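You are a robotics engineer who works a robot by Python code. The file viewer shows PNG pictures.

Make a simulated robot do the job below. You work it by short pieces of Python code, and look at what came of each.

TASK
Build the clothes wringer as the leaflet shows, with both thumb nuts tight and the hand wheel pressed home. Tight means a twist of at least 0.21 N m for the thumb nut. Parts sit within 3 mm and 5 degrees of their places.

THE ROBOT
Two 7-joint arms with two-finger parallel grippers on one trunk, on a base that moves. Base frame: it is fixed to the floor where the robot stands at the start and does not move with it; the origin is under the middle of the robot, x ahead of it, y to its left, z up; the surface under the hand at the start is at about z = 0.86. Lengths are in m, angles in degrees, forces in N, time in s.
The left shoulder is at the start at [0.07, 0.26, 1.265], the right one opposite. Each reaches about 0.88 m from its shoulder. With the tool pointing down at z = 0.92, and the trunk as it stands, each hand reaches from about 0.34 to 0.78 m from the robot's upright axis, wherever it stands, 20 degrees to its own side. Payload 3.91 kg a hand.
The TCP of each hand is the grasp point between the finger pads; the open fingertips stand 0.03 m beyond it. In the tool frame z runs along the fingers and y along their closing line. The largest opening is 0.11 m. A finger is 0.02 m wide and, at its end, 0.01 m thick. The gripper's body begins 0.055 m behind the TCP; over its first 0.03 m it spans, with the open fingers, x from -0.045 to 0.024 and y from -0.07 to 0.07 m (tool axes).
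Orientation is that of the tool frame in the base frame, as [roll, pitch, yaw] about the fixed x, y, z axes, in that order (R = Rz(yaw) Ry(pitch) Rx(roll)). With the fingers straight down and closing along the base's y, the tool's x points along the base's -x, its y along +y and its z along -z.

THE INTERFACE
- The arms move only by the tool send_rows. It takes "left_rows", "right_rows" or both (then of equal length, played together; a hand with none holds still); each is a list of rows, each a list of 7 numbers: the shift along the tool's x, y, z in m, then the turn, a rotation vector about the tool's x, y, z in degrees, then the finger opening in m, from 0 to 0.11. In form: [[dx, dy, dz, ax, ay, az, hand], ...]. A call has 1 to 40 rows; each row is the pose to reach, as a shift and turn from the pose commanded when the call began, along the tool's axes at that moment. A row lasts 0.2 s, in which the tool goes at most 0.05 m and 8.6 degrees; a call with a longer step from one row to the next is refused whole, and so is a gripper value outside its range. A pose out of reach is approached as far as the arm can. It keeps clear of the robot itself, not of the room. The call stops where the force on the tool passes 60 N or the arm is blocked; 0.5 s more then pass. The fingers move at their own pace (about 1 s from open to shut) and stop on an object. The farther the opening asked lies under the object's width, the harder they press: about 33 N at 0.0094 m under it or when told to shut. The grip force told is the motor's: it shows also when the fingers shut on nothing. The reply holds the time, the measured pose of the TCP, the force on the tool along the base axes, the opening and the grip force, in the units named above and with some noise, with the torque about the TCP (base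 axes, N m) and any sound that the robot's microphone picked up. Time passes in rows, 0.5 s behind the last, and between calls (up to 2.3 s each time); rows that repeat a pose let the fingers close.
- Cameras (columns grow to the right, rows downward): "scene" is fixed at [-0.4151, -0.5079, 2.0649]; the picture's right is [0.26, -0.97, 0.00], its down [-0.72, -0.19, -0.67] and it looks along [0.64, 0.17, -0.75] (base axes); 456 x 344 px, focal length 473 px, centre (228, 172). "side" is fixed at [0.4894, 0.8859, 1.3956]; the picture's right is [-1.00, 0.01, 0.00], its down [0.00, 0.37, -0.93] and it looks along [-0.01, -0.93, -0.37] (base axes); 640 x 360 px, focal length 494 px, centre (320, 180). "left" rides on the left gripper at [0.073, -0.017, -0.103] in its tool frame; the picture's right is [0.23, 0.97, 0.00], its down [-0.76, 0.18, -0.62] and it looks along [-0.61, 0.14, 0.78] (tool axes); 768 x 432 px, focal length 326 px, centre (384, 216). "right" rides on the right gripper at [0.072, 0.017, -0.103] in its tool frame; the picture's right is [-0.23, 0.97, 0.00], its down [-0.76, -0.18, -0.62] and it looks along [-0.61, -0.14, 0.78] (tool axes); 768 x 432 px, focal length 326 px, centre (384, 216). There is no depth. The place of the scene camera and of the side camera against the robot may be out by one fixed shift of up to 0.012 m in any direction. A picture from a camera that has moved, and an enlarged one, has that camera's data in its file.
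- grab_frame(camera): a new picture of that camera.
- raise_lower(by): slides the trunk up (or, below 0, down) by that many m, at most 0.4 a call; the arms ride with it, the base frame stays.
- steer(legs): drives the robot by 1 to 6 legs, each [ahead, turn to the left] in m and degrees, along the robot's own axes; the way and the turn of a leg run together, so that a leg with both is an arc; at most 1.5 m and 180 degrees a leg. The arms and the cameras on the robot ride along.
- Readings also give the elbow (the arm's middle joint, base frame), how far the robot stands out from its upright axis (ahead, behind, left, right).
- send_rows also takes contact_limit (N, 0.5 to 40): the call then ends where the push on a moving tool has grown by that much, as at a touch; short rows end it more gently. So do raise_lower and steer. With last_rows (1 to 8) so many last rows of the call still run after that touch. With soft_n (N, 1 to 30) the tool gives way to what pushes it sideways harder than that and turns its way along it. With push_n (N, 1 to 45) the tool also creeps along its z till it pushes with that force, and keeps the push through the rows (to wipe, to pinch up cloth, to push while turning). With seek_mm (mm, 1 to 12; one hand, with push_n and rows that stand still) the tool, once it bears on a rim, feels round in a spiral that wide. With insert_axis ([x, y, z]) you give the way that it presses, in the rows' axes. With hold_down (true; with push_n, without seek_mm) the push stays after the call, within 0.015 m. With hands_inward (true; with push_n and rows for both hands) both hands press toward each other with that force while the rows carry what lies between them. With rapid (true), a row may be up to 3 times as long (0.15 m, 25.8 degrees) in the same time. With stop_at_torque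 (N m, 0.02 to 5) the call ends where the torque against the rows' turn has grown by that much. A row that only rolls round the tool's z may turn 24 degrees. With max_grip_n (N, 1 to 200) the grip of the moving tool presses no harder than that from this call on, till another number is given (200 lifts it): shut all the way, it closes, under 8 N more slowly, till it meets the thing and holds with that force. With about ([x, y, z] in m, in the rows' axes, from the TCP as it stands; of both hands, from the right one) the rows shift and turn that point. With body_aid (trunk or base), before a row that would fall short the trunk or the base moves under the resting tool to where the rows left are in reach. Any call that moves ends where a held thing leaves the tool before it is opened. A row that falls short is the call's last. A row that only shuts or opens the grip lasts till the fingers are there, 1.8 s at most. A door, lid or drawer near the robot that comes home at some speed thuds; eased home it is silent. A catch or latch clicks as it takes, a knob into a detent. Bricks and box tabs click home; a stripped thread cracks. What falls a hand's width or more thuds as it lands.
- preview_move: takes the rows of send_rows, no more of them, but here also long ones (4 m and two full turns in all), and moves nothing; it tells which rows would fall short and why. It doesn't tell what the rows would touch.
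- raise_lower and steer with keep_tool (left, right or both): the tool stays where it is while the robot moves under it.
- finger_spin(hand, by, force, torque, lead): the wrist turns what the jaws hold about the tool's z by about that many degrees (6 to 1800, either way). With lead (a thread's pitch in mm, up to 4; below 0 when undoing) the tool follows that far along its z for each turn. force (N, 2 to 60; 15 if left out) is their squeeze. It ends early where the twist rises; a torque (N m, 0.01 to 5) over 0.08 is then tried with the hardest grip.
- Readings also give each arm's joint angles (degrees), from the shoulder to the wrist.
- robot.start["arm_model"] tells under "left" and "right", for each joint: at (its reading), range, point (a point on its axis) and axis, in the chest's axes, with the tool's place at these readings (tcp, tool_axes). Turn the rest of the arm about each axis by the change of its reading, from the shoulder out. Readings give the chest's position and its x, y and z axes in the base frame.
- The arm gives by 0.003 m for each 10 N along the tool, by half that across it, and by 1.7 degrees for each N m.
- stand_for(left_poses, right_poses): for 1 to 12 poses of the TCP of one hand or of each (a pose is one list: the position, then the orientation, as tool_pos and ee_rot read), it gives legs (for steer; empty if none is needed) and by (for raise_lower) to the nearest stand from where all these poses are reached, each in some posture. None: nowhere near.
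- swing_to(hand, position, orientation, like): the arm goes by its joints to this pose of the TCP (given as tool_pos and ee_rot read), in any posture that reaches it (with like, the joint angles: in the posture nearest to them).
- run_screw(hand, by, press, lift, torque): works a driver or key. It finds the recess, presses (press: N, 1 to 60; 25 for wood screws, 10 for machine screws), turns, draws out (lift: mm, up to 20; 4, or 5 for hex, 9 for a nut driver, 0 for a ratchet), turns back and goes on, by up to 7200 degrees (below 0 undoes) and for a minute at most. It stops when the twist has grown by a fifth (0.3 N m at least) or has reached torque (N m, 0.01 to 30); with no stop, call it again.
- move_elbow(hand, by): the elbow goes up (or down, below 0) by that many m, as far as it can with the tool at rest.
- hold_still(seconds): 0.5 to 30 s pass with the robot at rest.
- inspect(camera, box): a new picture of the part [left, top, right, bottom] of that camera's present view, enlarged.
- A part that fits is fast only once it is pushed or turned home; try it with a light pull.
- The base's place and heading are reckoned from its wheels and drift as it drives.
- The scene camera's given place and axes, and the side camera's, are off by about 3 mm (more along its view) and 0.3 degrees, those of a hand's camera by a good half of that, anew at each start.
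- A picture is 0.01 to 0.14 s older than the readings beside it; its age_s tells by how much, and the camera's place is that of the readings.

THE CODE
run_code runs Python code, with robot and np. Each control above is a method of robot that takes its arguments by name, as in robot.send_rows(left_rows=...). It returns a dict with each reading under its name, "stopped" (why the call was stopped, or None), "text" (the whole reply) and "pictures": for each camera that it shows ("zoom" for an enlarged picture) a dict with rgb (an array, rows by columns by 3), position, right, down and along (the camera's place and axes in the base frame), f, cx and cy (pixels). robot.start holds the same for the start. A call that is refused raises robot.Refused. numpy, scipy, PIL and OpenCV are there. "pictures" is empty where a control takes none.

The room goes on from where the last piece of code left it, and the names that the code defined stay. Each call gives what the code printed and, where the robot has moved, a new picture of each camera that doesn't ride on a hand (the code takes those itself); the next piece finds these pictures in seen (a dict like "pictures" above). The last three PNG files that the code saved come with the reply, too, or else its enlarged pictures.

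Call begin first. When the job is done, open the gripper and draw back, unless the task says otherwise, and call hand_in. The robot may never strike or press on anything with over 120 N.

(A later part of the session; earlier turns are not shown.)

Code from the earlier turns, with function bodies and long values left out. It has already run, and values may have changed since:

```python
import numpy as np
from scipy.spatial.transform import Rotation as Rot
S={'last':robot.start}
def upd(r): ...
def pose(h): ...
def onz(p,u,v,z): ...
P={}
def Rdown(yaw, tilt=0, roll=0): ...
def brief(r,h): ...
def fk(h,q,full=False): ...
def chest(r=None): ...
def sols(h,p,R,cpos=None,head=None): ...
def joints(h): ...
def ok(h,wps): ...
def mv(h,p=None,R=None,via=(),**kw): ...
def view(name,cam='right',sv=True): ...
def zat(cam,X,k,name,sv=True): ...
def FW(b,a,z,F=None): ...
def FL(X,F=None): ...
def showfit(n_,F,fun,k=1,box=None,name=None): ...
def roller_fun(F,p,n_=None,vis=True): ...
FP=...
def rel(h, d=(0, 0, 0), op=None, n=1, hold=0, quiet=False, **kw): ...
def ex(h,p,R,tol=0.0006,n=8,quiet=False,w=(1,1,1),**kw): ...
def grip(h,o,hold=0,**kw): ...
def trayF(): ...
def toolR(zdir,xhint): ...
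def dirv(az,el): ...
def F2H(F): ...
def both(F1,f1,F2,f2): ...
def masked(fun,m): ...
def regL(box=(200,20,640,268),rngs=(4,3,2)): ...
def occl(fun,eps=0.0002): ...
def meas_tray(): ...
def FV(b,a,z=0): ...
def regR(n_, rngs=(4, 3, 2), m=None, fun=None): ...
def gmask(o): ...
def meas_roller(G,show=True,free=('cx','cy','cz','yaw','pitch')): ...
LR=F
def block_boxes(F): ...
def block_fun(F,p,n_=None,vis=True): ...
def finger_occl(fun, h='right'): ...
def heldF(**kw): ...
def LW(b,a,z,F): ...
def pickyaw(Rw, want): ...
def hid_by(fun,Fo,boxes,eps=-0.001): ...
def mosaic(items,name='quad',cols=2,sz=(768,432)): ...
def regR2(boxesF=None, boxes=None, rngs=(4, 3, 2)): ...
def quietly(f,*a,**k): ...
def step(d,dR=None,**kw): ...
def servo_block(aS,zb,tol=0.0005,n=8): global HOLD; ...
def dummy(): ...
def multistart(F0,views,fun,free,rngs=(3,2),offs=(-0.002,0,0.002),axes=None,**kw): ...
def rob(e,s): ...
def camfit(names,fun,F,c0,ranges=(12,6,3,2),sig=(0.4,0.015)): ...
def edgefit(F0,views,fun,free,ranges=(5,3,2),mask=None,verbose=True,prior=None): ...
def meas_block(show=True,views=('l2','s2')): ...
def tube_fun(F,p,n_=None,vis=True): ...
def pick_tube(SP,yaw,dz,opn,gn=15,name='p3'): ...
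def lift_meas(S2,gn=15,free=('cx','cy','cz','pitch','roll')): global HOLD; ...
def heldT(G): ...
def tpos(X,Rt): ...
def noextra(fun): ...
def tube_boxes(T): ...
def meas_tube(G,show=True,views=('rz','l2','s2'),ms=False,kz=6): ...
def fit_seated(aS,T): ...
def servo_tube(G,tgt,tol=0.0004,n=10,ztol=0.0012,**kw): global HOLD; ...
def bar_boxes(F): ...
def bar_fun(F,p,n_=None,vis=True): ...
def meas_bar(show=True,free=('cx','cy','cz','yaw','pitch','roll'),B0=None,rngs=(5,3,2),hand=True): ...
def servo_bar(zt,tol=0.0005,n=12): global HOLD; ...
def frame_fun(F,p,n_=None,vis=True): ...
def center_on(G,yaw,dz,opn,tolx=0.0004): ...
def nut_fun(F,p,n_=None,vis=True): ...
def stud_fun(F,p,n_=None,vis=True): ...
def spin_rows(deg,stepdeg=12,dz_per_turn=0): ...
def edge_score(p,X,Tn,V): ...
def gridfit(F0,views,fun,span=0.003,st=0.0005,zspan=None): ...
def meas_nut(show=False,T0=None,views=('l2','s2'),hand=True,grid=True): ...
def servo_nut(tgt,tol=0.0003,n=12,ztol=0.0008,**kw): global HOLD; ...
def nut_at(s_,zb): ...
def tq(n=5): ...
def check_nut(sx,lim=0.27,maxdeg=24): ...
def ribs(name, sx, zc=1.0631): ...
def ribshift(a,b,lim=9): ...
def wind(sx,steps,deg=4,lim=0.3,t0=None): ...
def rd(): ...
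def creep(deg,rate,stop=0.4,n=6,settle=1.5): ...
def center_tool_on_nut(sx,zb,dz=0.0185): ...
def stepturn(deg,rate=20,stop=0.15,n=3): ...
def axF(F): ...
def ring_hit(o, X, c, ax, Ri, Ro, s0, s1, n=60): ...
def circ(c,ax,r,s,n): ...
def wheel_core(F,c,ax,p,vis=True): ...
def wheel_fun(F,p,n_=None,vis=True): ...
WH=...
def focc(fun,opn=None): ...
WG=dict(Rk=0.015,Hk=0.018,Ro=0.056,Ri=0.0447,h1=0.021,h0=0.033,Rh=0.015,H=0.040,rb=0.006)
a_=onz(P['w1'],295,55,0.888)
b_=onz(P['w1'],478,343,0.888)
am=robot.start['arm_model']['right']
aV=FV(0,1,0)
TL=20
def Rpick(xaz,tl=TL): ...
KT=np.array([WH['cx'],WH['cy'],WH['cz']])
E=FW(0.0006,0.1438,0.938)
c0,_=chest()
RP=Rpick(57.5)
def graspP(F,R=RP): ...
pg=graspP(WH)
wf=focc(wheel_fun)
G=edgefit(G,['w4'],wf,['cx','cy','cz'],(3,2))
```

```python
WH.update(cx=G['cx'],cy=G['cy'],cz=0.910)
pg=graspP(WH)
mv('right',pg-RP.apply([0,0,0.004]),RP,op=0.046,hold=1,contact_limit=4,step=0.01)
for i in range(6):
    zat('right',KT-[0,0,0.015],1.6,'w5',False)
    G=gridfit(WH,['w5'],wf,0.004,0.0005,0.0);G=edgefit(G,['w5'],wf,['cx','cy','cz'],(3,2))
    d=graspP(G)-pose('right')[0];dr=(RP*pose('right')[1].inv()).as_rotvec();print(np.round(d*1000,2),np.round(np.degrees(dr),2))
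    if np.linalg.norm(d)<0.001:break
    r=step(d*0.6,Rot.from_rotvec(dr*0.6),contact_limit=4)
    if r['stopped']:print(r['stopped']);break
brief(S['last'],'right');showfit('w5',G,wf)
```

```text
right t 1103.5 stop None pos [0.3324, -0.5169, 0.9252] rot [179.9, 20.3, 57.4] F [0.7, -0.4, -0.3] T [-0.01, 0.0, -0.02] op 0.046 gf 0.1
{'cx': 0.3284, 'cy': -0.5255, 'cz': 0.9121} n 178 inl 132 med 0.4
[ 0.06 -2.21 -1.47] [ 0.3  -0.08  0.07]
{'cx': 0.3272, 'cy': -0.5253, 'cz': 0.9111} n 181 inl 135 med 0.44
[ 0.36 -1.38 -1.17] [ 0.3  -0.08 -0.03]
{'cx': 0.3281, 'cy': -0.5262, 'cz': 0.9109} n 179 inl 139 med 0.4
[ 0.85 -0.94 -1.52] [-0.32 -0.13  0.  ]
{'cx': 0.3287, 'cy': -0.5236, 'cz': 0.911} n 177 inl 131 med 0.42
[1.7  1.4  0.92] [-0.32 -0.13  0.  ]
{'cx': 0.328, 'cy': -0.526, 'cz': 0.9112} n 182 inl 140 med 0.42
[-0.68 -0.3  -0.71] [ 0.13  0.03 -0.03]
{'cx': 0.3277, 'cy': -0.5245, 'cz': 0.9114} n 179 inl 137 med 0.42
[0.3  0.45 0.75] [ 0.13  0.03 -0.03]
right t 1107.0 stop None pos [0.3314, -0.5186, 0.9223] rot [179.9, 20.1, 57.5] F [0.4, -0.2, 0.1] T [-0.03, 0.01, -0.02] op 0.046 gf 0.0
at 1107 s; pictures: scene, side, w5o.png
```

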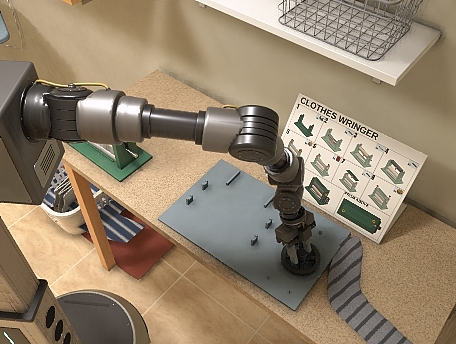

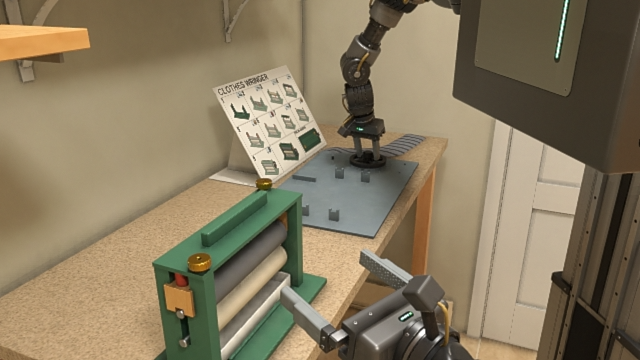

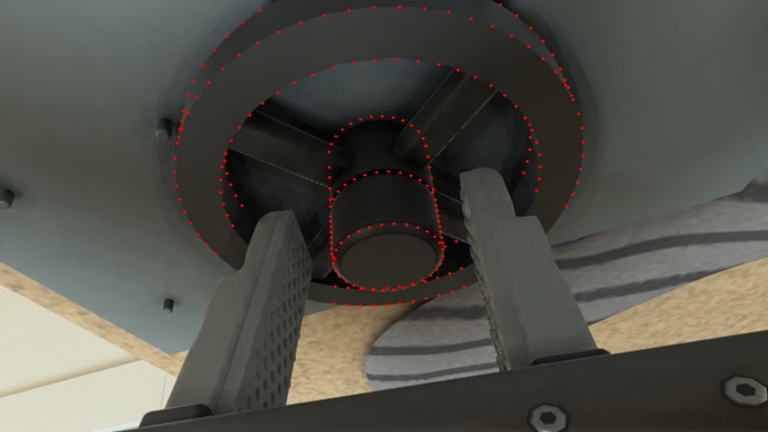

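```python
grip('right',0.0,hold=2,max_grip_n=200)
t,f=tq(3);print(t,f)
zat('right',KT-[0,0,0.015],1.6,'w6',False)
G6=edgefit(G,['w6'],wf,['cx','cy','cz'],(4,3,2))
r=rel('right',(0,0,0.03),n=4);t,f=tq(4);print(t,f)
r=rel('right',(0,0,0.05),n=3,hold=2)
p,R=pose('right')
zat('right',p+R.apply([0,0,0.03]),1.6,'w7',False)
G7=dict(G6);G7['cz']+=p[2]-P['w6']['tool'][0][2];G7['cx']+=p[0]-P['w6']['tool'][0][0];G7['cy']+=p[1]-P['w6']['tool'][0][1]
G7=edgefit(G7,['w7'],wf,['cx','cy','cz','pitch','roll'],(4,3,2))
zat('side',p-[0,0,0.03],6,'s7',False)
mosaic([('w6',G6,wf),('w7',G7,wf),('s7',G7,wheel_fun)])
```

```text
right t 1108.0 stop None pos [0.3314, -0.5188, 0.922] rot [179.9, 20.1, 57.5] F [-0.6, 0.9, 0.7] T [0.0, -0.02, 0.02] op 0.0285 gf 32.9
[-0.0033  0.0133  0.0033] [ 0.3667 -0.0333 -0.3667]
{'cx': 0.3267, 'cy': -0.524, 'cz': 0.9111} n 140 inl 112 med 0.3
right t 1110.6 stop None pos [0.3324, -0.5185, 0.9529] rot [179.9, 20.1, 57.5] F [-0.7, 1.5, -1.7] T [0.03, -0.01, 0.01] op 0.0285 gf 32.8
[-0.005   0.0025  0.0075] [-0.4    0.175 -0.975]
right t 1113.8 stop None pos [0.3337, -0.5203, 1.0005] rot [179.9, 20.1, 57.5] F [-0.6, 0.2, -1.0] T [0.01, 0.02, 0.03] op 0.0285 gf 33.1
{'cx': 0.3292, 'cy': -0.5257, 'cz': 0.9892, 'pitch': -0.3711, 'roll': 0.2826} n 145 inl 111 med 0.27
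at 1114 s; pictures: scene, side, quad.png
```

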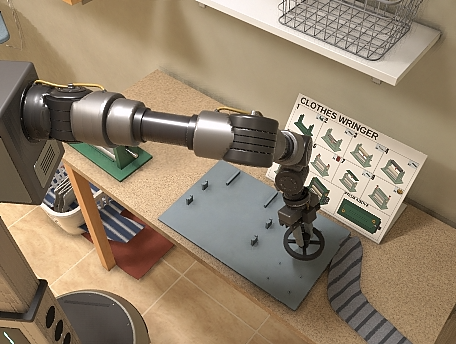

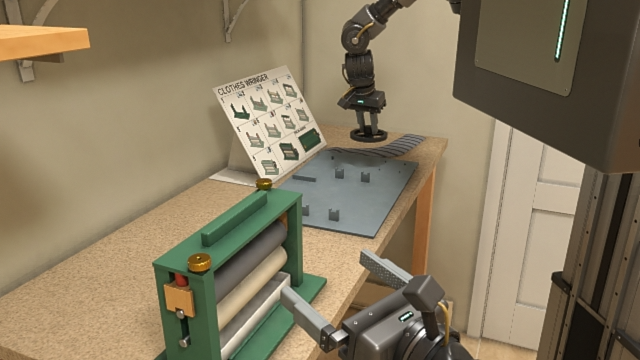

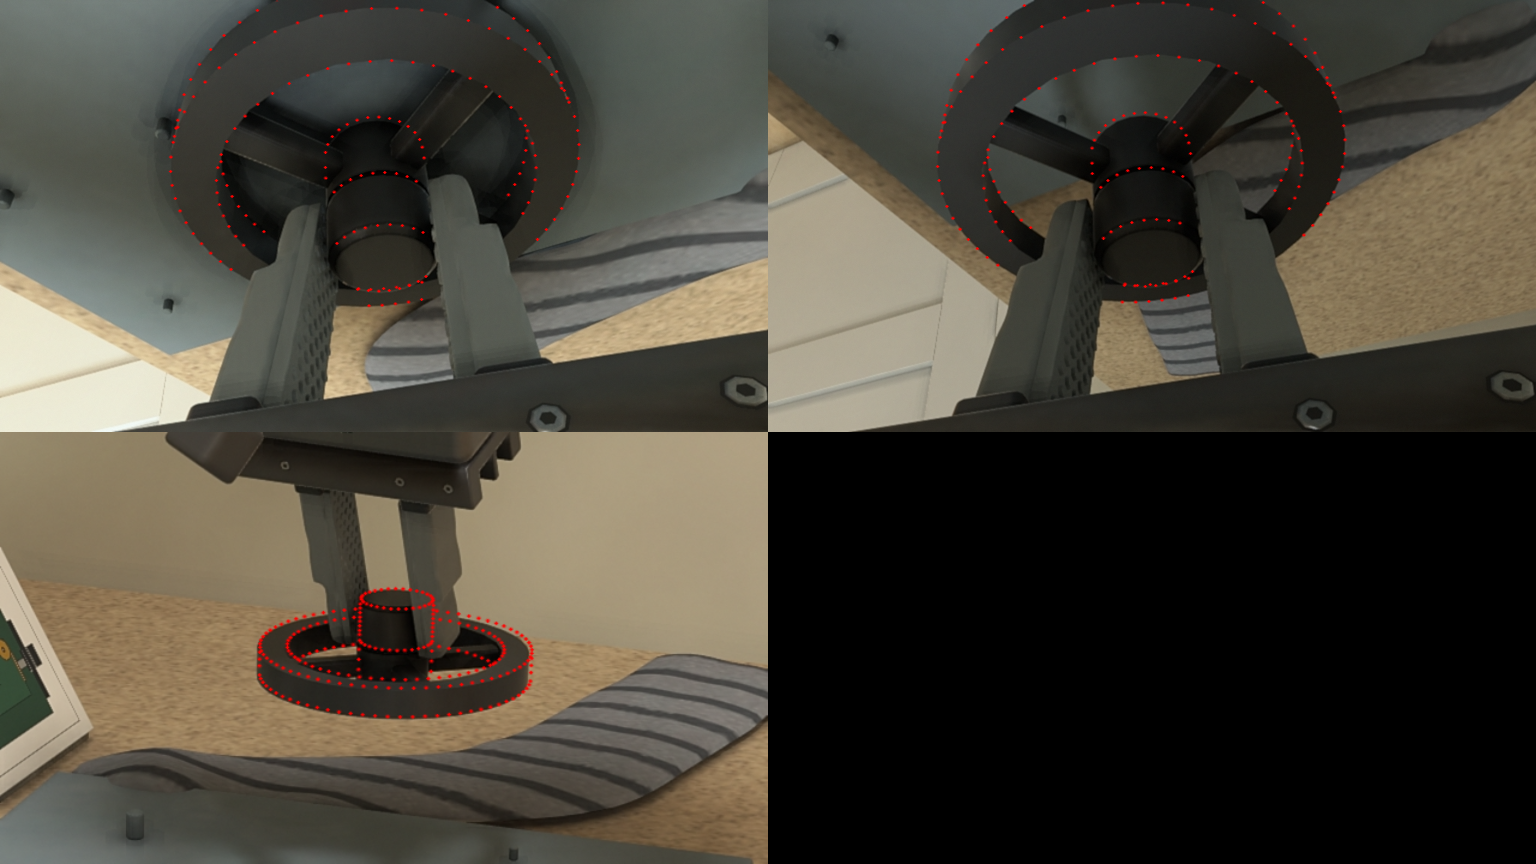

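```python
p,R=P['w7']['tool']
WK=R.inv().apply(np.array([G7['cx'],G7['cy'],G7['cz']])-p);WA=R.inv().apply(axF(G7))
p6,R6=P['w6']['tool'];print(WK,WA,R6.inv().apply(np.array([G6['cx'],G6['cy'],G6['cz']])-p6),R6.inv().apply([0,0,1]))
def Rwheel(axw=None):
    axw=-aV if axw is None else axw
    R0=toolR(dirv(65,-TL),[0,0,1]);a0=R0.apply(WA);c=np.cross(a0,axw);return Rot.from_rotvec(c/np.linalg.norm(c)*np.arcsin(np.linalg.norm(c)))*R0
def tcp_for(b,a,z,R):
    # hub's inner face centre at frame coords
    return FW(b,a,z)-R.apply(WK-WA*WG['H'])
RI=Rwheel()
p1=tcp_for(-0.04,-0.42,1.10,RI);print(p1)
Rm_=Rpick(62,50)
print(ok('right',[(np.array([0.36,-0.42,1.06]),RP),(np.array([0.38,-0.30,1.10]),Rm_),(p1,RI)]))
for q,R_ in[(np.array([0.36,-0.42,1.06]),RP),(np.array([0.38,-0.30,1.10]),Rm_),(p1,RI)]:
    s_=sols('right',q,R_);print(np.round(s_[0],2))
```

```text
[-0.0027 -0.0009  0.013 ] [-0.336   0.0023 -0.9418] [-0.0027 -0.0012  0.0126] [-0.3437  0.0016 -0.9391]
[ 0.3745 -0.1934  1.1069]
True
[ 31.86  90.1   32.93 109.33 112.14  52.   -10.74 -98.76   0.56  -0.18
   1.39]
[  9.81  95.04   1.83 133.84 134.19   0.   -14.08 -69.25   0.6    0.03
   1.41]
[  30.51    7.03  104.   -103.7   113.49   52.     48.28 -131.57    0.27
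   -0.37    1.46]
at 1114 s; pictures: scene, side
```

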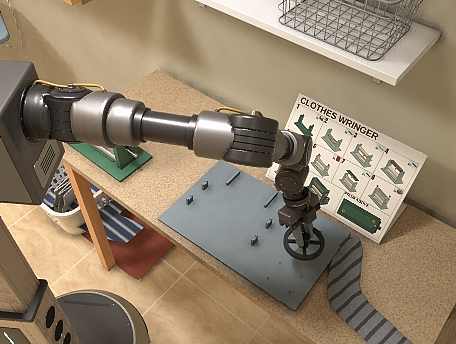

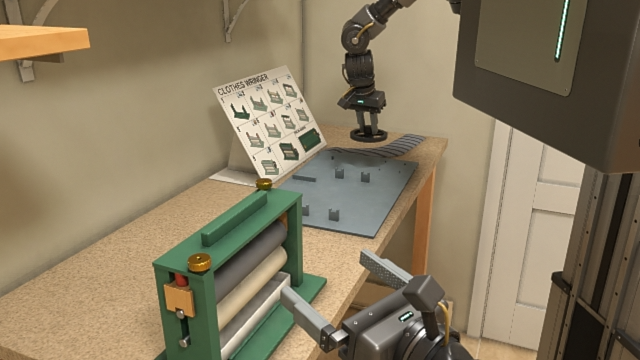

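```python
Rm_=Rpick(62,-25)
wp=[(np.array([0.35,-0.44,1.04]),RP),(np.array([0.37,-0.31,1.07]),Rm_)]
for q,R_ in wp+[(p1,RI)]:
    s_=sols('right',q,R_);print(np.round(s_[0],2))
mv('right',p1,RI,via=wp,hold=2,astep=5);print(joints('right'),S['last']['right_elbow'])
def wheel_now():
    p,R=pose('right');return p+R.apply(WK),R.apply(WA)
def wheelH_fun(F,p,n_=None,vis=True):
    return wheel_core(F,np.array([F['cx'],F['cy'],F['cz']]),-dirv(F['yaw'],F['pitch']),p,vis)
def wheelH(c=None,ax=None):
    if c is None:c,ax=wheel_now()
    d=-ax;return dict(WG,cx=c[0],cy=c[1],cz=c[2],yaw=np.degrees(np.arctan2(d[1],d[0])),pitch=np.degrees(np.arcsin(d[2])))
wh=focc(wheelH_fun)
F0=wheelH();c,ax=wheel_now()
zat('side',c-ax*0.04,6,'s8',False);zat('right',c-ax*0.02,1.6,'w8',False)
Fs=edgefit(F0,['s8'],wheelH_fun,['cx','cz','rb'],(4,3,2));Fr=edgefit(F0,['w8'],wh,['cx','cy','cz','yaw','pitch'],(4,3,2));print({k:round(F0[k],4) for k in('cx','cy','cz','yaw','pitch')})
mosaic([('s8',None,None),('s8',Fs,wheelH_fun),('w8',Fr,wh)])
```

```text
[  36.33   11.44  108.68  -69.15  107.67  -46.    -10.16 -131.38    0.28
   -0.37    1.49]
[  30.    130.81   57.4   106.77  113.97   54.     17.05 -127.71    0.42
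   -0.31    1.51]
[  30.51    7.03  104.   -103.7   113.49   52.     48.28 -131.57    0.27
   -0.37    1.46]
right t 1119.0 stop None pos [0.3734, -0.1921, 1.109] rot [179.2, -70.4, 65.3] F [-0.6, 0.1, -2.3] T [-0.01, 0.0, -0.02] op 0.0285 gf 33.3
[  95.8  129.6 -126.9  115.   -35.6   50.1 -153.9] [0.0599, -0.3442, 1.3535]
{'cx': 0.3782, 'cz': 1.1013, 'rb': 0.0062} n 282 inl 241 med 0.13
{'cx': 0.3771, 'cy': -0.1818, 'cz': 1.1018, 'yaw': 64.7126, 'pitch': -0.0875} n 156 inl 107 med 0.36
{'cx': np.float64(0.3775), 'cy': np.float64(-0.1815), 'cz': np.float64(1.1021), 'yaw': np.float64(64.6797), 'pitch': np.float64(0.0363)}
at 1119 s; pictures: scene, side, quad.png
```

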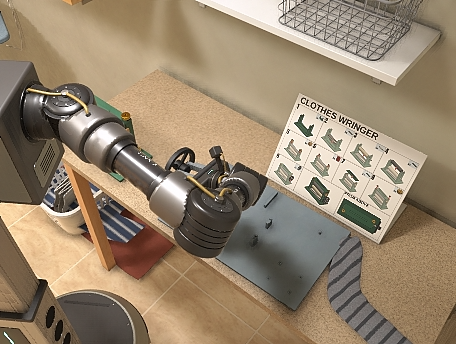

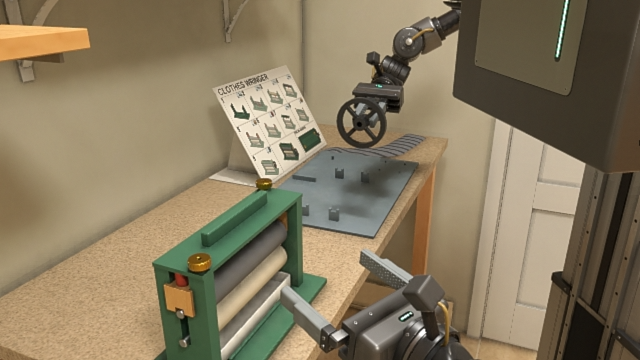

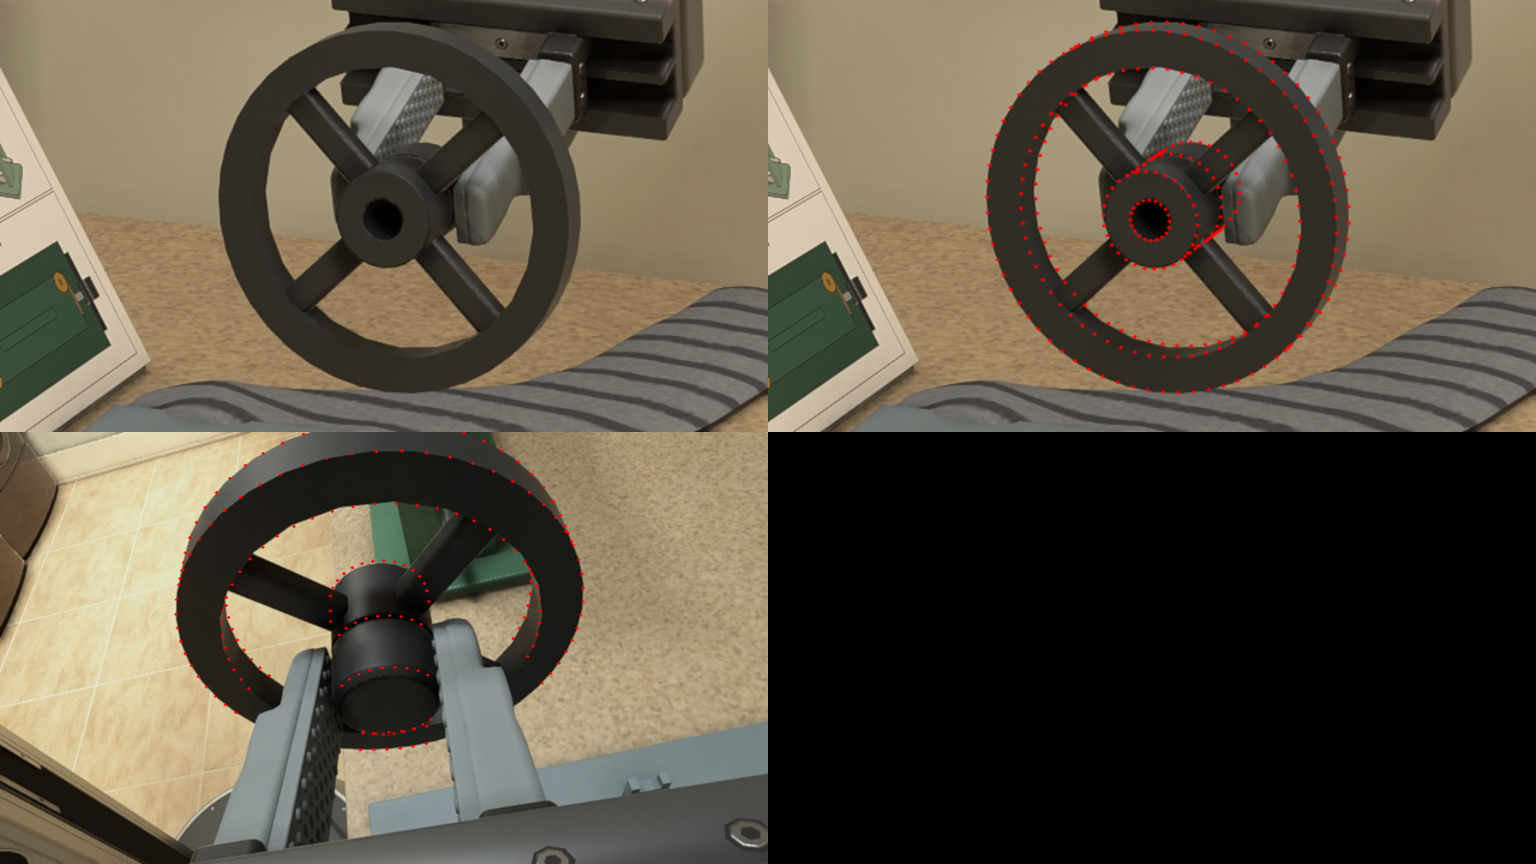

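```python
c0,_=chest();print(c0,S['last']['trunk travel left (down, up)'])
for dz in(-0.1,-0.15,-0.2,-0.25):
    for a,z in((-0.23,0.96),(-0.16,0.938)):
        s_=sols('right',tcp_for(0,a,z,RI),RI,c0+[0,0,dz],9.6);print(dz,'R',a,np.round(s_[0],2) if len(s_) else None)
    for az,el in[(-115,0),(-108,-5),(-103,-5),(-100,0)]:
        R=toolR(dirv(az,el),[0,0,1])
        for back in(0.03,0.09):
            s_=sols('left',E-R.apply([0,0,back]),R,c0+[0,0,dz],9.6)
            print(dz,'L',az,el,back,np.round(s_[0],2) if len(s_) else None)
view('a','left')
```

```text
[0.1111 0.2424 1.3962] [-0.905, 0.035]
-0.1 R -0.23 [  21.15  -30.67   39.17   30.98  122.85  -62.     16.05 -144.74    0.15
   -0.27    1.04]
-0.1 R -0.16 [  22.06  -20.6    35.34   18.1   121.94  -60.      5.54 -145.08    0.18
   -0.24    1.  ]
-0.1 L -115 0 0.03 None
-0.1 L -115 0 0.09 None
-0.1 L -108 -5 0.03 None
-0.1 L -108 -5 0.09 None
-0.1 L -103 -5 0.03 None
-0.1 L -103 -5 0.09 None
-0.1 L -100 0 0.03 [  30.36   60.75   11.14 -100.7    33.33    0.     84.64 -122.88    0.45
    0.61    1.11]
-0.1 L -100 0 0.09 None
-0.15 R -0.23 [  13.79  -26.98   37.85   40.22  130.21  -70.     16.68 -134.3     0.16
   -0.26    0.98]
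-0.15 R -0.16 [  14.13  -17.29   34.33   25.84  129.87  -68.      4.78 -134.24    0.2
   -0.23    0.95]
-0.15 L -115 0 0.03 None
-0.15 L -115 0 0.09 None
-0.15 L -108 -5 0.03 [  15.85   63.04    5.72  -98.97   23.31    0.     99.15 -118.75    0.47
    0.57    1.07]
-0.15 L -108 -5 0.09 None
-0.15 L -103 -5 0.03 [  27.95   62.74   13.01  -96.89   38.22    0.     87.05 -119.14    0.45
    0.62    1.07]
-0.15 L -103 -5 0.09 None
-0.15 L -100 0 0.03 [  38.6    65.43   18.01  -99.87   49.15    0.     76.4  -119.08    0.45
    0.65    1.09]
-0.15 L -100 0 0.09 [  28.34   65.57   18.78  -99.92   39.66    0.     86.66 -119.08    0.45
    0.66    1.09]
-0.2 R -0.23 [   7.96   78.28  103.57 -119.07  136.04    0.     17.04 -126.27    0.22
   -0.38    1.19]
-0.2 R -0.16 [   7.63  -29.87   83.6    -9.87  136.37    0.      3.66 -125.88    0.29
   -0.37    1.14]
-0.2 L -115 0 0.03 [  16.44   70.98    8.05 -104.05   31.74    0.     98.56 -115.04    0.48
    0.59    1.07]
-0.2 L -115 0 0.09 None
-0.2 L -108 -5 0.03 [  26.09   67.61   14.17  -97.3    42.54    0.     88.91 -114.67    0.47
    0.63    1.05]
-0.2 L -108 -5 0.09 [   8.19   66.82    8.02  -97.15   18.45    0.    106.81 -114.67    0.47
    0.59    1.04]
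-0.2 L -103 -5 0.03 [  34.92   66.7    18.69  -95.45   51.26    0.     80.08 -115.08    0.45
    0.66    1.05]
-0.2 L -103 -5 0.09 [  23.43   66.66   18.27  -95.44   39.34    0.     91.57 -115.08    0.45
    0.65    1.05]
-0.2 L -100 0 0.03 [  43.75   68.77   21.95  -92.48   58.21  -16.     71.25 -126.9     0.45
    0.68    1.06]
-0.2 L -100 0 0.09 [  34.31   69.97   24.13  -98.93   51.6     0.     80.69 -114.99    0.45
    0.69    1.07]
-0.25 R -0.23 [   3.64   61.68  107.29  -96.29  140.36    0.     17.57 -118.84    0.21
   -0.38    1.18]
-0.25 R -0.16 [   2.59   81.85   93.6  -115.85  141.41    0.      2.57 -118.38    0.29
   -0.38    1.13]
-0.25 L -115 0 0.03 [  22.49   75.57   13.41 -101.87   44.02    0.     92.51 -110.64    0.48
    0.63    1.05]
-0.25 L -115 0 0.09 [   0.74   73.59    3.96 -101.57   12.63    0.    114.26 -110.64    0.49
    0.57    1.03]
-0.25 L -108 -5 0.03 [  31.43   71.42   18.58  -95.35   52.68    0.     83.57 -110.31    0.46
    0.66    1.03]
-0.25 L -108 -5 0.09 [  18.9    71.27   17.07  -95.3    38.63    0.     96.1  -110.31    0.47
    0.65    1.02]
-0.25 L -103 -5 0.03 [  39.56   70.11   22.26  -90.38   59.56  -10.     75.44 -118.28    0.45
    0.68    1.02]
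-0.25 L -103 -5 0.09 [  29.24   70.47   23.25  -93.79   50.4     0.     85.76 -110.73    0.45
    0.69    1.02]
-0.25 L -100 0 0.03 [  47.53   71.76   25.02  -88.93   65.32  -18.     67.47 -123.21    0.45
    0.7     1.04]
-0.25 L -100 0 0.09 [  38.19   74.09   27.74  -97.66   59.58    0.     76.81 -110.59    0.44
    0.71    1.05]
at 1119 s; pictures: a.png
```

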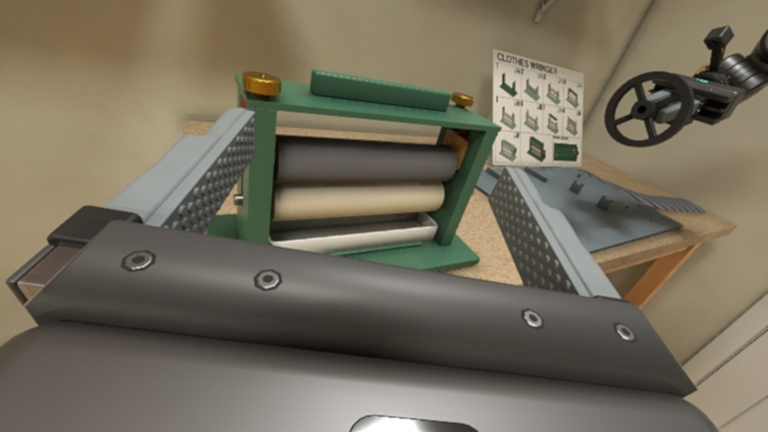

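```python
mv('right',tcp_for(0,-0.235,0.96,RI),RI,via=[(tcp_for(-0.02,-0.30,1.02,RI),RI)],hold=1,step=0.02)
print(joints('right'),S['last']['right_elbow'])
r=upd(robot.raise_lower(by=-0.11,keep_tool='both'));print(r['text'])
```

```text
right t 1125.6 stop stopped in row 14 (right hand): the arm was blocked; the commanded pose is now the measured one pos [0.4745, -0.0601, 0.9873] rot [-179.7, -70.0, 65.2] F [0.4, -0.3, -1.9] T [-0.04, 0.01, 0.0] op 0.0285 gf 33.4
[ 152.   147.8 -147.8  109.   -73.3   17.2 -162.2] [0.1379, -0.2342, 1.0963]
time_s: 1126.1
left_tool_pos: [0.4628, 0.4137, 1.0705]
left_ee_rot: [2.7, -83.1, 127.0]
left_force: [-0.8, -0.2, 0.1]
left_ft_torque: [0.07, -0.03, -0.02]
left_opening: 0.11
left_gripper_force: 0.0
left_joint angles: [43.1, 49.7, -115.6, 120.3, 47.4, 10.6, -143.6]
left_elbow: [0.2636, 0.806, 1.1784]
right_tool_pos: [0.4745, -0.0601, 0.9874]
right_ee_rot: [-179.8, -70.1, 65.2]
right_force: [0.9, -0.2, -0.3]
right_ft_torque: [-0.02, 0.01, 0.04]
right_opening: 0.0285
right_gripper_force: 32.7
right_joint angles: [152.0, 147.8, -147.8, 109.0, -73.3, 17.2, -162.2]
right_elbow: [0.1372, -0.2365, 1.0944]
right hand out of reach, approached as far as the arm can: row 1
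trunk travel left (down, up): [-0.894, 0.046]
robot x, y, heading: [0.1058, 0.2449, 9.9]
stands out: [0.448, 0.284, 0.607, 0.621]
chest position: [0.1108, 0.2421, 1.3841]
chest axes: [[0.9862, 0.1658, -0.0002], [-0.1658, 0.9862, 0.0001], [0.0002, -0.0001, 1.0]]
stops so far: 1
at 1126 s; pictures: scene, side
```

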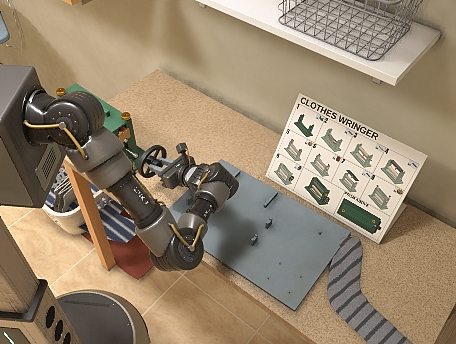

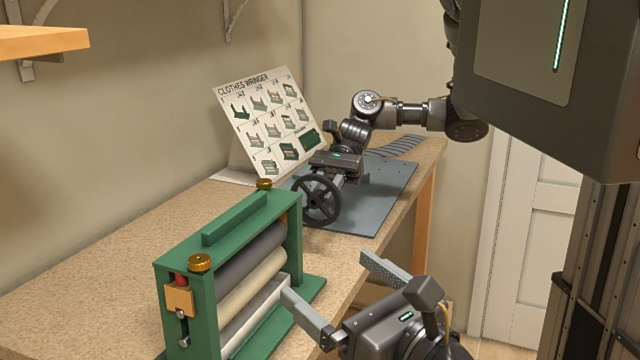

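```python
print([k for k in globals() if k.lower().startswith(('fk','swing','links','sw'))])
mv('right',p1,RI,via=[(tcp_for(-0.02,-0.30,1.04,RI),RI)],hold=1,step=0.02);print(joints('right'),S['last']['right_elbow'])
s_=sols('right',p1,RI);k=(s_[:,2]<100)&(s_[:,0]>10);print(np.round(s_[k][np.argsort(s_[k][:,5])][::3],2))
```

```text
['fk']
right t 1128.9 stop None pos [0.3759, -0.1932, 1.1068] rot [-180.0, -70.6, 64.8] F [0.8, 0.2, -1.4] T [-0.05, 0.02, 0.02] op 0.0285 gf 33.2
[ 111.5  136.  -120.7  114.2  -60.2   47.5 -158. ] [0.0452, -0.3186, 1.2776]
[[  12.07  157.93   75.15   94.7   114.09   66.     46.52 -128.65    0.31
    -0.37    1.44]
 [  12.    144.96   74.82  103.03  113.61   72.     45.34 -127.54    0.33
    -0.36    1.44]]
at 1129 s; pictures: scene, side
```

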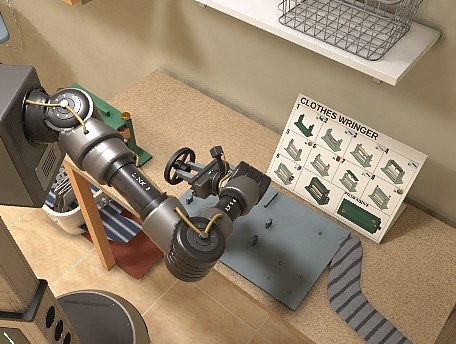

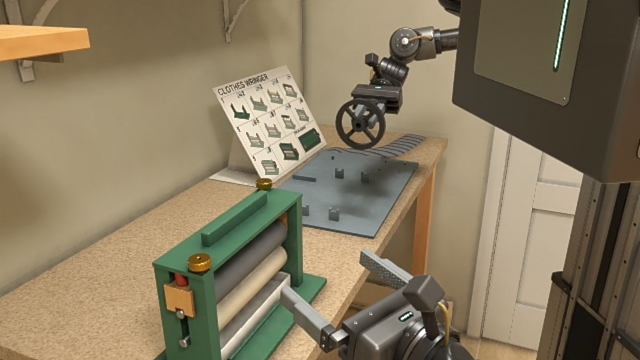

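```python
q0=joints('right')
for tgt in[tcp_for(0,-0.30,1.06,RI),tcp_for(0.0,-0.34,1.08,RI),tcp_for(0,-0.235,0.96,RI),tcp_for(0,-0.16,0.938,RI)]:
    s_=sols('right',tgt,RI);k=(s_[:,0]>8)&(s_[:,1]<100);print(np.round(tgt,3));print(np.round(s_[k][np.argsort(s_[k][:,10])][::8],2))
```

```text
[ 0.461 -0.102  1.067]
[[  10.    -35.07   37.34   45.87  118.69  -74.     25.41 -149.97    0.12
    -0.27    1.14]
 [  21.77  -44.23   44.43   40.09  119.58  -58.     27.82 -147.99    0.11
    -0.3     1.18]
 [  12.59  -53.41   51.99   35.34  120.23  -42.     29.58 -145.68    0.12
    -0.33    1.23]
 [  23.26   50.47   97.36 -118.46  120.74   22.     30.93 -135.37    0.26
    -0.38    1.39]
 [  23.64  -26.37   97.99  -53.6   120.36   38.     29.92 -132.84    0.32
    -0.37    1.4 ]]
[ 0.445 -0.138  1.087]
[[  10.    -41.55   40.27   52.4   117.05  -74.     32.13 -151.      0.1
    -0.29    1.17]
 [  14.04  -51.96   46.21   47.92  118.04  -58.     34.75 -148.73    0.09
    -0.32    1.22]
 [  10.53   94.09  115.35 -136.47  119.5   -12.     38.46 -140.66    0.14
    -0.37    1.35]
 [  15.34   76.87  109.05 -131.66  119.55    4.     38.6  -137.67    0.18
    -0.38    1.39]
 [  24.62   50.54  103.72 -117.5   119.38   20.     38.18 -134.69    0.23
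    -0.38    1.41]
 [  15.    -51.    107.34  -48.16  117.82   62.     34.17 -127.5     0.37
    -0.35    1.42]
 [  25.75  -36.99  104.52  -55.91  118.25   54.     35.29 -128.74    0.34
    -0.36    1.43]]
[ 0.489 -0.043  0.967]
[[   8.25  -26.16   32.44   25.62  106.45  -68.     15.61 -163.75    0.15
    -0.23    1.09]
 [  12.19  -30.73   41.24   15.81  108.01  -52.     19.66 -159.81    0.15
    -0.27    1.13]
 [  16.54  -33.61   50.22    5.73  109.12  -36.     22.46 -155.46    0.17
    -0.31    1.17]
 [  21.1   -33.97   59.18   -5.87  109.82  -20.     24.16 -150.9     0.19
    -0.34    1.2 ]
 [  25.76  -29.48   67.79  -21.67  110.11   -4.     24.86 -146.24    0.23
    -0.35    1.24]
 [  30.44  -13.45   75.04  -48.65  110.01   12.     24.63 -141.56    0.28
    -0.36    1.26]
 [  34.48   23.29   77.7   -96.24  109.52   28.     23.44 -136.94    0.32
    -0.35    1.28]]
[0.521 0.025 0.945]
[[   8.47  -18.8    28.94   14.12  105.36  -62.      7.4  -163.53    0.18
    -0.2     1.06]
 [  12.97  -20.75   38.64    2.14  106.84  -46.     11.39 -159.03    0.19
    -0.25    1.1 ]
 [  17.81  -20.01   48.19  -11.04  107.87  -30.     14.06 -154.19    0.21
    -0.29    1.13]
 [  22.81  -15.15   57.09  -27.34  108.45  -14.     15.54 -149.19    0.25
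    -0.31    1.17]
 [  27.88   -3.35   64.39  -50.    108.6     2.     15.94 -144.12    0.29
    -0.33    1.2 ]
 [  32.93   17.9    68.18  -81.84  108.34   18.     15.27 -139.07    0.34
    -0.33    1.22]
 [  30.32   42.07   66.48 -116.68  107.65   34.     13.51 -134.1     0.39
    -0.32    1.24]]
at 1129 s; pictures: none, as the robot has not moved
```

```python
r=upd(robot.move_elbow(hand='right',by=0.16));print(r['stopped'],joints('right'),r['right_elbow'],pose('right')[0])
def simpath(h,q1,q0=None,n=8):
    q0=joints(h) if q0 is None else q0;c,Rc=chest()
    for t in np.linspace(0,1,n+1):
        p,R=fk(h,q0+(np.array(q1)-q0)*t);p=c+Rc@p;print(round(t,2),np.round(FL(p),3),np.round(Rc@R[:,2],2))
tg=tcp_for(0,-0.26,1.0,RI);s_=sols('right',tg,RI);k=(s_[:,0]>15)&(s_[:,1]<100);print(np.round(s_[k][np.argsort(s_[k][:,5])][::4],2))
```

```text
None [  62.1  117.2 -126.1  116.5    8.2   52.1 -141.6] [0.1415, -0.3664, 1.4367] [ 0.3747 -0.1939  1.105 ]
[[  15.06  -31.56   36.84   30.88  112.63  -66.     19.76 -156.94    0.13
    -0.26    1.12]
 [  16.57  -34.73   41.03   26.82  113.25  -58.     21.4  -155.43    0.13
    -0.28    1.14]
 [  18.18  -37.66   45.32   22.84  113.78  -50.     22.79 -153.82    0.14
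    -0.3     1.16]
 [  19.87  -40.33   49.69   18.89  114.23  -42.     23.95 -152.13    0.14
    -0.31    1.18]
 [  21.62  -42.71   54.12   14.9   114.59  -34.     24.88 -150.38    0.15
    -0.33    1.2 ]
 [  21.25  -44.75   58.62   10.76  114.88  -26.     25.61 -148.58    0.17
    -0.34    1.22]
 [  19.69  -46.31   63.16    6.32  115.08  -18.     26.13 -146.75    0.18
    -0.35    1.24]
 [  18.84  -47.16   67.72    1.31  115.22  -10.     26.46 -144.91    0.2
    -0.36    1.26]
 [  19.18  -46.82   72.28   -4.79  115.27   -2.     26.6  -143.05    0.22
    -0.37    1.28]
 [  21.88  -44.12   76.79  -13.16  115.25    6.     26.55 -141.19    0.24
    -0.37    1.29]
 [  28.84  -35.73   81.08  -27.19  115.16   14.     26.32 -139.34    0.26
    -0.37    1.31]
 [  29.01  -10.41   84.49  -58.12  114.99   22.     25.9  -137.5     0.29
    -0.37    1.32]
 [  29.26   40.29   84.73 -114.44  114.74   30.     25.27 -135.69    0.32
    -0.37    1.33]]
at 1131 s; pictures: scene, side
```

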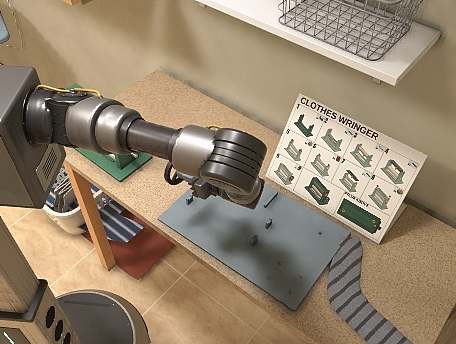

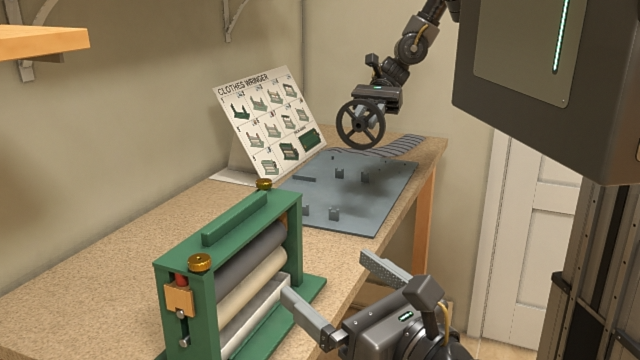

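```python
qa=[-10.41,84.49,-58.12,114.99,22.,25.9,-137.5];qb=[-44.12,76.79,-13.16,115.25,6.,26.55,-141.19]
simpath('right',qa);print();simpath('right',qb)
print(FL(tg))
```

```text
0.0 [-0.039 -0.47   1.107] [ 0.4   0.85 -0.33]
0.12 [-0.02  -0.458  1.102] [ 0.36  0.85 -0.39]
0.25 [-0.005 -0.44   1.093] [ 0.32  0.85 -0.42]
0.38 [ 0.004 -0.418  1.081] [ 0.29  0.85 -0.43]
0.5 [ 0.009 -0.393  1.067] [ 0.28  0.86 -0.43]
0.62 [ 0.01  -0.367  1.051] [ 0.28  0.87 -0.41]
0.75 [ 0.008 -0.344  1.036] [ 0.3   0.87 -0.39]
0.88 [ 0.004 -0.325  1.021] [ 0.34  0.87 -0.36]
1.0 [ 0.001 -0.311  1.007] [ 0.4   0.85 -0.34]

0.0 [-0.039 -0.47   1.107] [ 0.4   0.85 -0.33]
0.12 [-0.015 -0.453  1.105] [ 0.31  0.86 -0.41]
0.25 [-0.    -0.425  1.095] [ 0.24  0.86 -0.44]
0.38 [ 0.006 -0.39   1.079] [ 0.18  0.88 -0.44]
0.5 [ 0.004 -0.356  1.061] [ 0.16  0.89 -0.42]
0.62 [-0.001 -0.326  1.045] [ 0.17  0.91 -0.38]
0.75 [-0.005 -0.306  1.03 ] [ 0.21  0.91 -0.35]
0.88 [-0.005 -0.3    1.018] [ 0.3   0.9  -0.33]
1.0 [ 0.001 -0.311  1.007] [ 0.4   0.85 -0.34]
[ 0.0009 -0.3113  1.0069]
at 1131 s; pictures: none, as the robot has not moved
```

```python
r=upd(robot.swing_to(hand='right',position=[float(x) for x in tg],orientation=[float(x) for x in RI.as_euler('xyz',degrees=True)],like=[-40.,78.,-20.,115.2,8.,26.5,-140.5]))
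brief(r,'right');print(joints('right'),r['right_elbow'])
if not r['stopped']:
    mv('right',tcp_for(0,-0.225,0.95,RI),RI,hold=1,step=0.015);print(joints('right'),S['last']['right_elbow'])
```

```text
right t 1134.8 stop None pos [0.4794, -0.0658, 1.0074] rot [179.9, -70.2, 65.0] F [0.5, -0.6, -0.9] T [-0.04, 0.04, -0.02] op 0.0285 gf 33.3
[ -41.    79.4  -19.5  115.5   10.5   26.3 -140.1] [0.2548, -0.3724, 1.3031]
right t 1136.1 stop None pos [0.4907, -0.0343, 0.956] rot [179.9, -70.3, 65.1] F [0.5, -0.3, -1.4] T [0.01, 0.03, -0.01] op 0.0285 gf 33.1
[ -25.1   67.   -26.3  109.    -3.6   24.  -146.6] [0.237, -0.3488, 1.2222]
at 1136 s; pictures: scene, side
```

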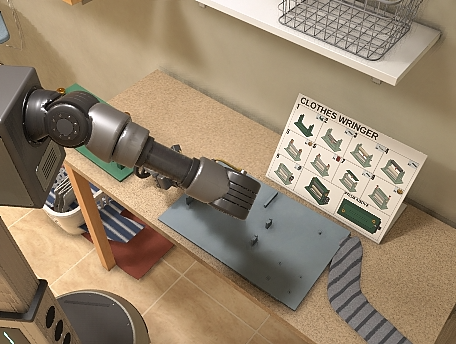

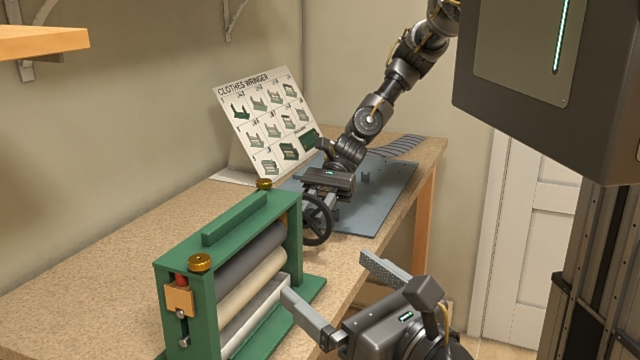

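```python
for i in range(2):
    r=upd(robot.raise_lower(by=-0.055,keep_tool='both'));print(r['stopped'],r['chest position'],joints('right'),joints('left'),np.round(FL(pose('right')[0]),4),r['right_force'])
    if r['stopped']:break
view('a','right')
c0,_=chest()
for az,el in[(-100,0),(-95,0),(-92,-3),(-88,-3)]:
    R=toolR(dirv(az,el),[0,0,1])
    for back in(0.03,0.07):
        s_=sols('left',E-R.apply([0,0,back]),R);print('L',az,el,back,np.round(s_[0],2) if len(s_) else None)
```

```text
None [0.1111, 0.2429, 1.3303] [ -31.8   74.7  -22.   117.5    3.    21.1 -141.1] [  47.8   53.2 -115.2  130.    44.5    4.5 -145.1] [-0.001  -0.278   0.9565] [-0.3, -0.1, -1.0]
None [0.1113, 0.2424, 1.2756] [ -35.4   88.4  -26.6  125.5   18.4   18.2 -135. ] [  52.8   56.  -113.9  138.7   41.7   -2.4 -144.9] [-0.0011 -0.2783  0.956 ] [-1.1, 0.1, -1.8]
L -100 0 0.03 [  34.51   62.75   14.64 -100.36   41.24    0.     80.49 -121.38    0.45
    0.63    1.1 ]
L -100 0 0.07 [  27.17   62.75   14.66 -100.36   33.93    0.     87.83 -121.38    0.45
    0.63    1.1 ]
L -95 0 0.03 [  42.08   61.71   19.08  -98.03   50.12    0.     71.58 -121.75    0.44
    0.66    1.1 ]
L -95 0 0.07 [  37.79   61.96   20.76  -98.11   46.19    0.     77.21 -121.75    0.43
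    0.67    1.1 ]
L -92 -3 0.03 [  43.19   58.8    20.19  -93.94   51.85    0.     69.73 -122.61    0.43
    0.66    1.08]
L -92 -3 0.07 [  39.88   58.95   22.13  -93.99   48.4     0.     75.12 -122.62    0.42
    0.67    1.09]
L -88 -3 0.03 [  45.91   57.28   22.91  -91.78   57.54    0.     63.34 -123.32    0.42
    0.68    1.08]
L -88 -3 0.07 [  47.06   58.39   24.89  -99.58   54.22   18.     67.94 -109.78    0.41
    0.69    1.08]
at 1139 s; pictures: scene, side, a.png
```

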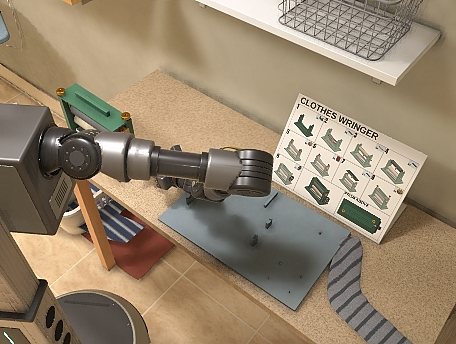

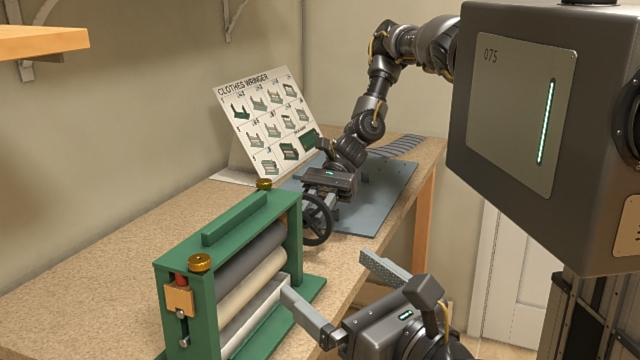

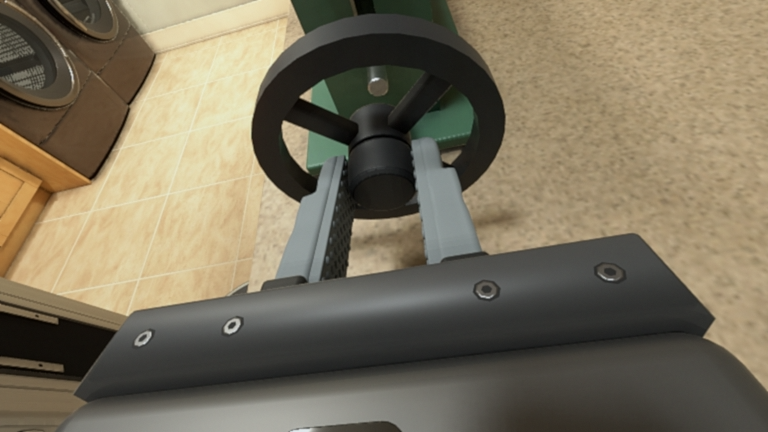

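```python
r=upd(robot.move_elbow(hand='right',by=-0.10));print(r['stopped'],joints('right'),r['right_elbow'])
ex('right',tcp_for(0.0006,-0.192,0.938,RI),RI,n=3,contact_limit=3)
print(joints('right'))
def hubF(F):
    return FL(np.array([F['cx'],F['cy'],F['cz']])+dirv(F['yaw'],F['pitch'])*F['H'])
def wheel_hides(fun,Fw):
    def fn(F,p,n_=None,vis=True):
        X,T,V=fun(F,p,n_,vis)
        if vis:
            c=np.array([Fw['cx'],Fw['cy'],Fw['cz']]);ax=-dirv(Fw['yaw'],Fw['pitch']);o=p['position'];e=0.0012
            d=o-X;d/=np.linalg.norm(d,axis=1,keepdims=True)
            hid=np.zeros(len(X),bool);up=np.array([0,0,1.]);sd=np.cross(ax,up)
            for s in np.linspace(-0.04,0,21):
                t=(s-(X-c)@ax)/(d@ax);Q=X+d*t[:,None]-c;rr=np.linalg.norm(Q-np.outer(Q@ax,ax),axis=1);k=(t>0.0005)&(t<np.linalg.norm(o-X,axis=1))
                hid|=k&(rr<0.015+e)
                if -0.0335<s<-0.0205:
                    u,v=Q@up,Q@sd
                    hid|=k&(rr<0.056+e)&((rr>0.0447-e)|(np.abs(np.abs(u)-np.abs(v))/1.414<0.007))
            V=V&~hid
        return X,T,V
    return fn
F0=wheelH();c,ax=wheel_now()
view('rf',sv=False);zat('right',c-ax*0.04,2.2,'rz',False);zat('right',c-ax*0.045,6,'rs',False)
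Fr=edgefit(F0,['rf','rz'],wh,['cx','cy','cz','yaw','pitch'],(4,3,2));print('hub (right cam)',np.round(hubF(Fr)*1000,2))
ffw=wheel_hides(focc(frame_fun),Fr);rfw=wheel_hides(focc(occl(roller_fun)),Fr)
regL();zat('left',c-ax*0.03,6,'lw',False)
mosaic([('rz',FP,ffw),('rs',LR,rfw),('rz',Fr,wh),('lw',F0,occl(wheelH_fun))])
```

```text
None [ -46.2   62.8   14.3  125.4  -22.    18.1 -139.1] [0.1814, -0.3556, 1.1387]
right t 1144.8 stop None pos [0.5095, -0.0059, 0.9453] rot [179.8, -70.7, 65.1] F [0.3, -0.7, -0.6] T [-0.06, 0.03, 0.0] op 0.0285 gf 33.5
   err mm [ 1.88 -1.93  0.4 ]
[ -34.2   61.3    3.7  124.7  -23.5   13.  -139.1]
{'cx': 0.5141, 'cy': 0.0064, 'cz': 0.9373, 'yaw': 64.9471, 'pitch': -0.2893} n 302 inl 236 med 0.35
hub (right cam) [   3.01 -191.22  937.51]
[-0.0675 -0.0027 -0.0603] [0.5528 1.5528 1.7396] 208 191 0.26
at 1145 s; pictures: scene, side, quad.png
```

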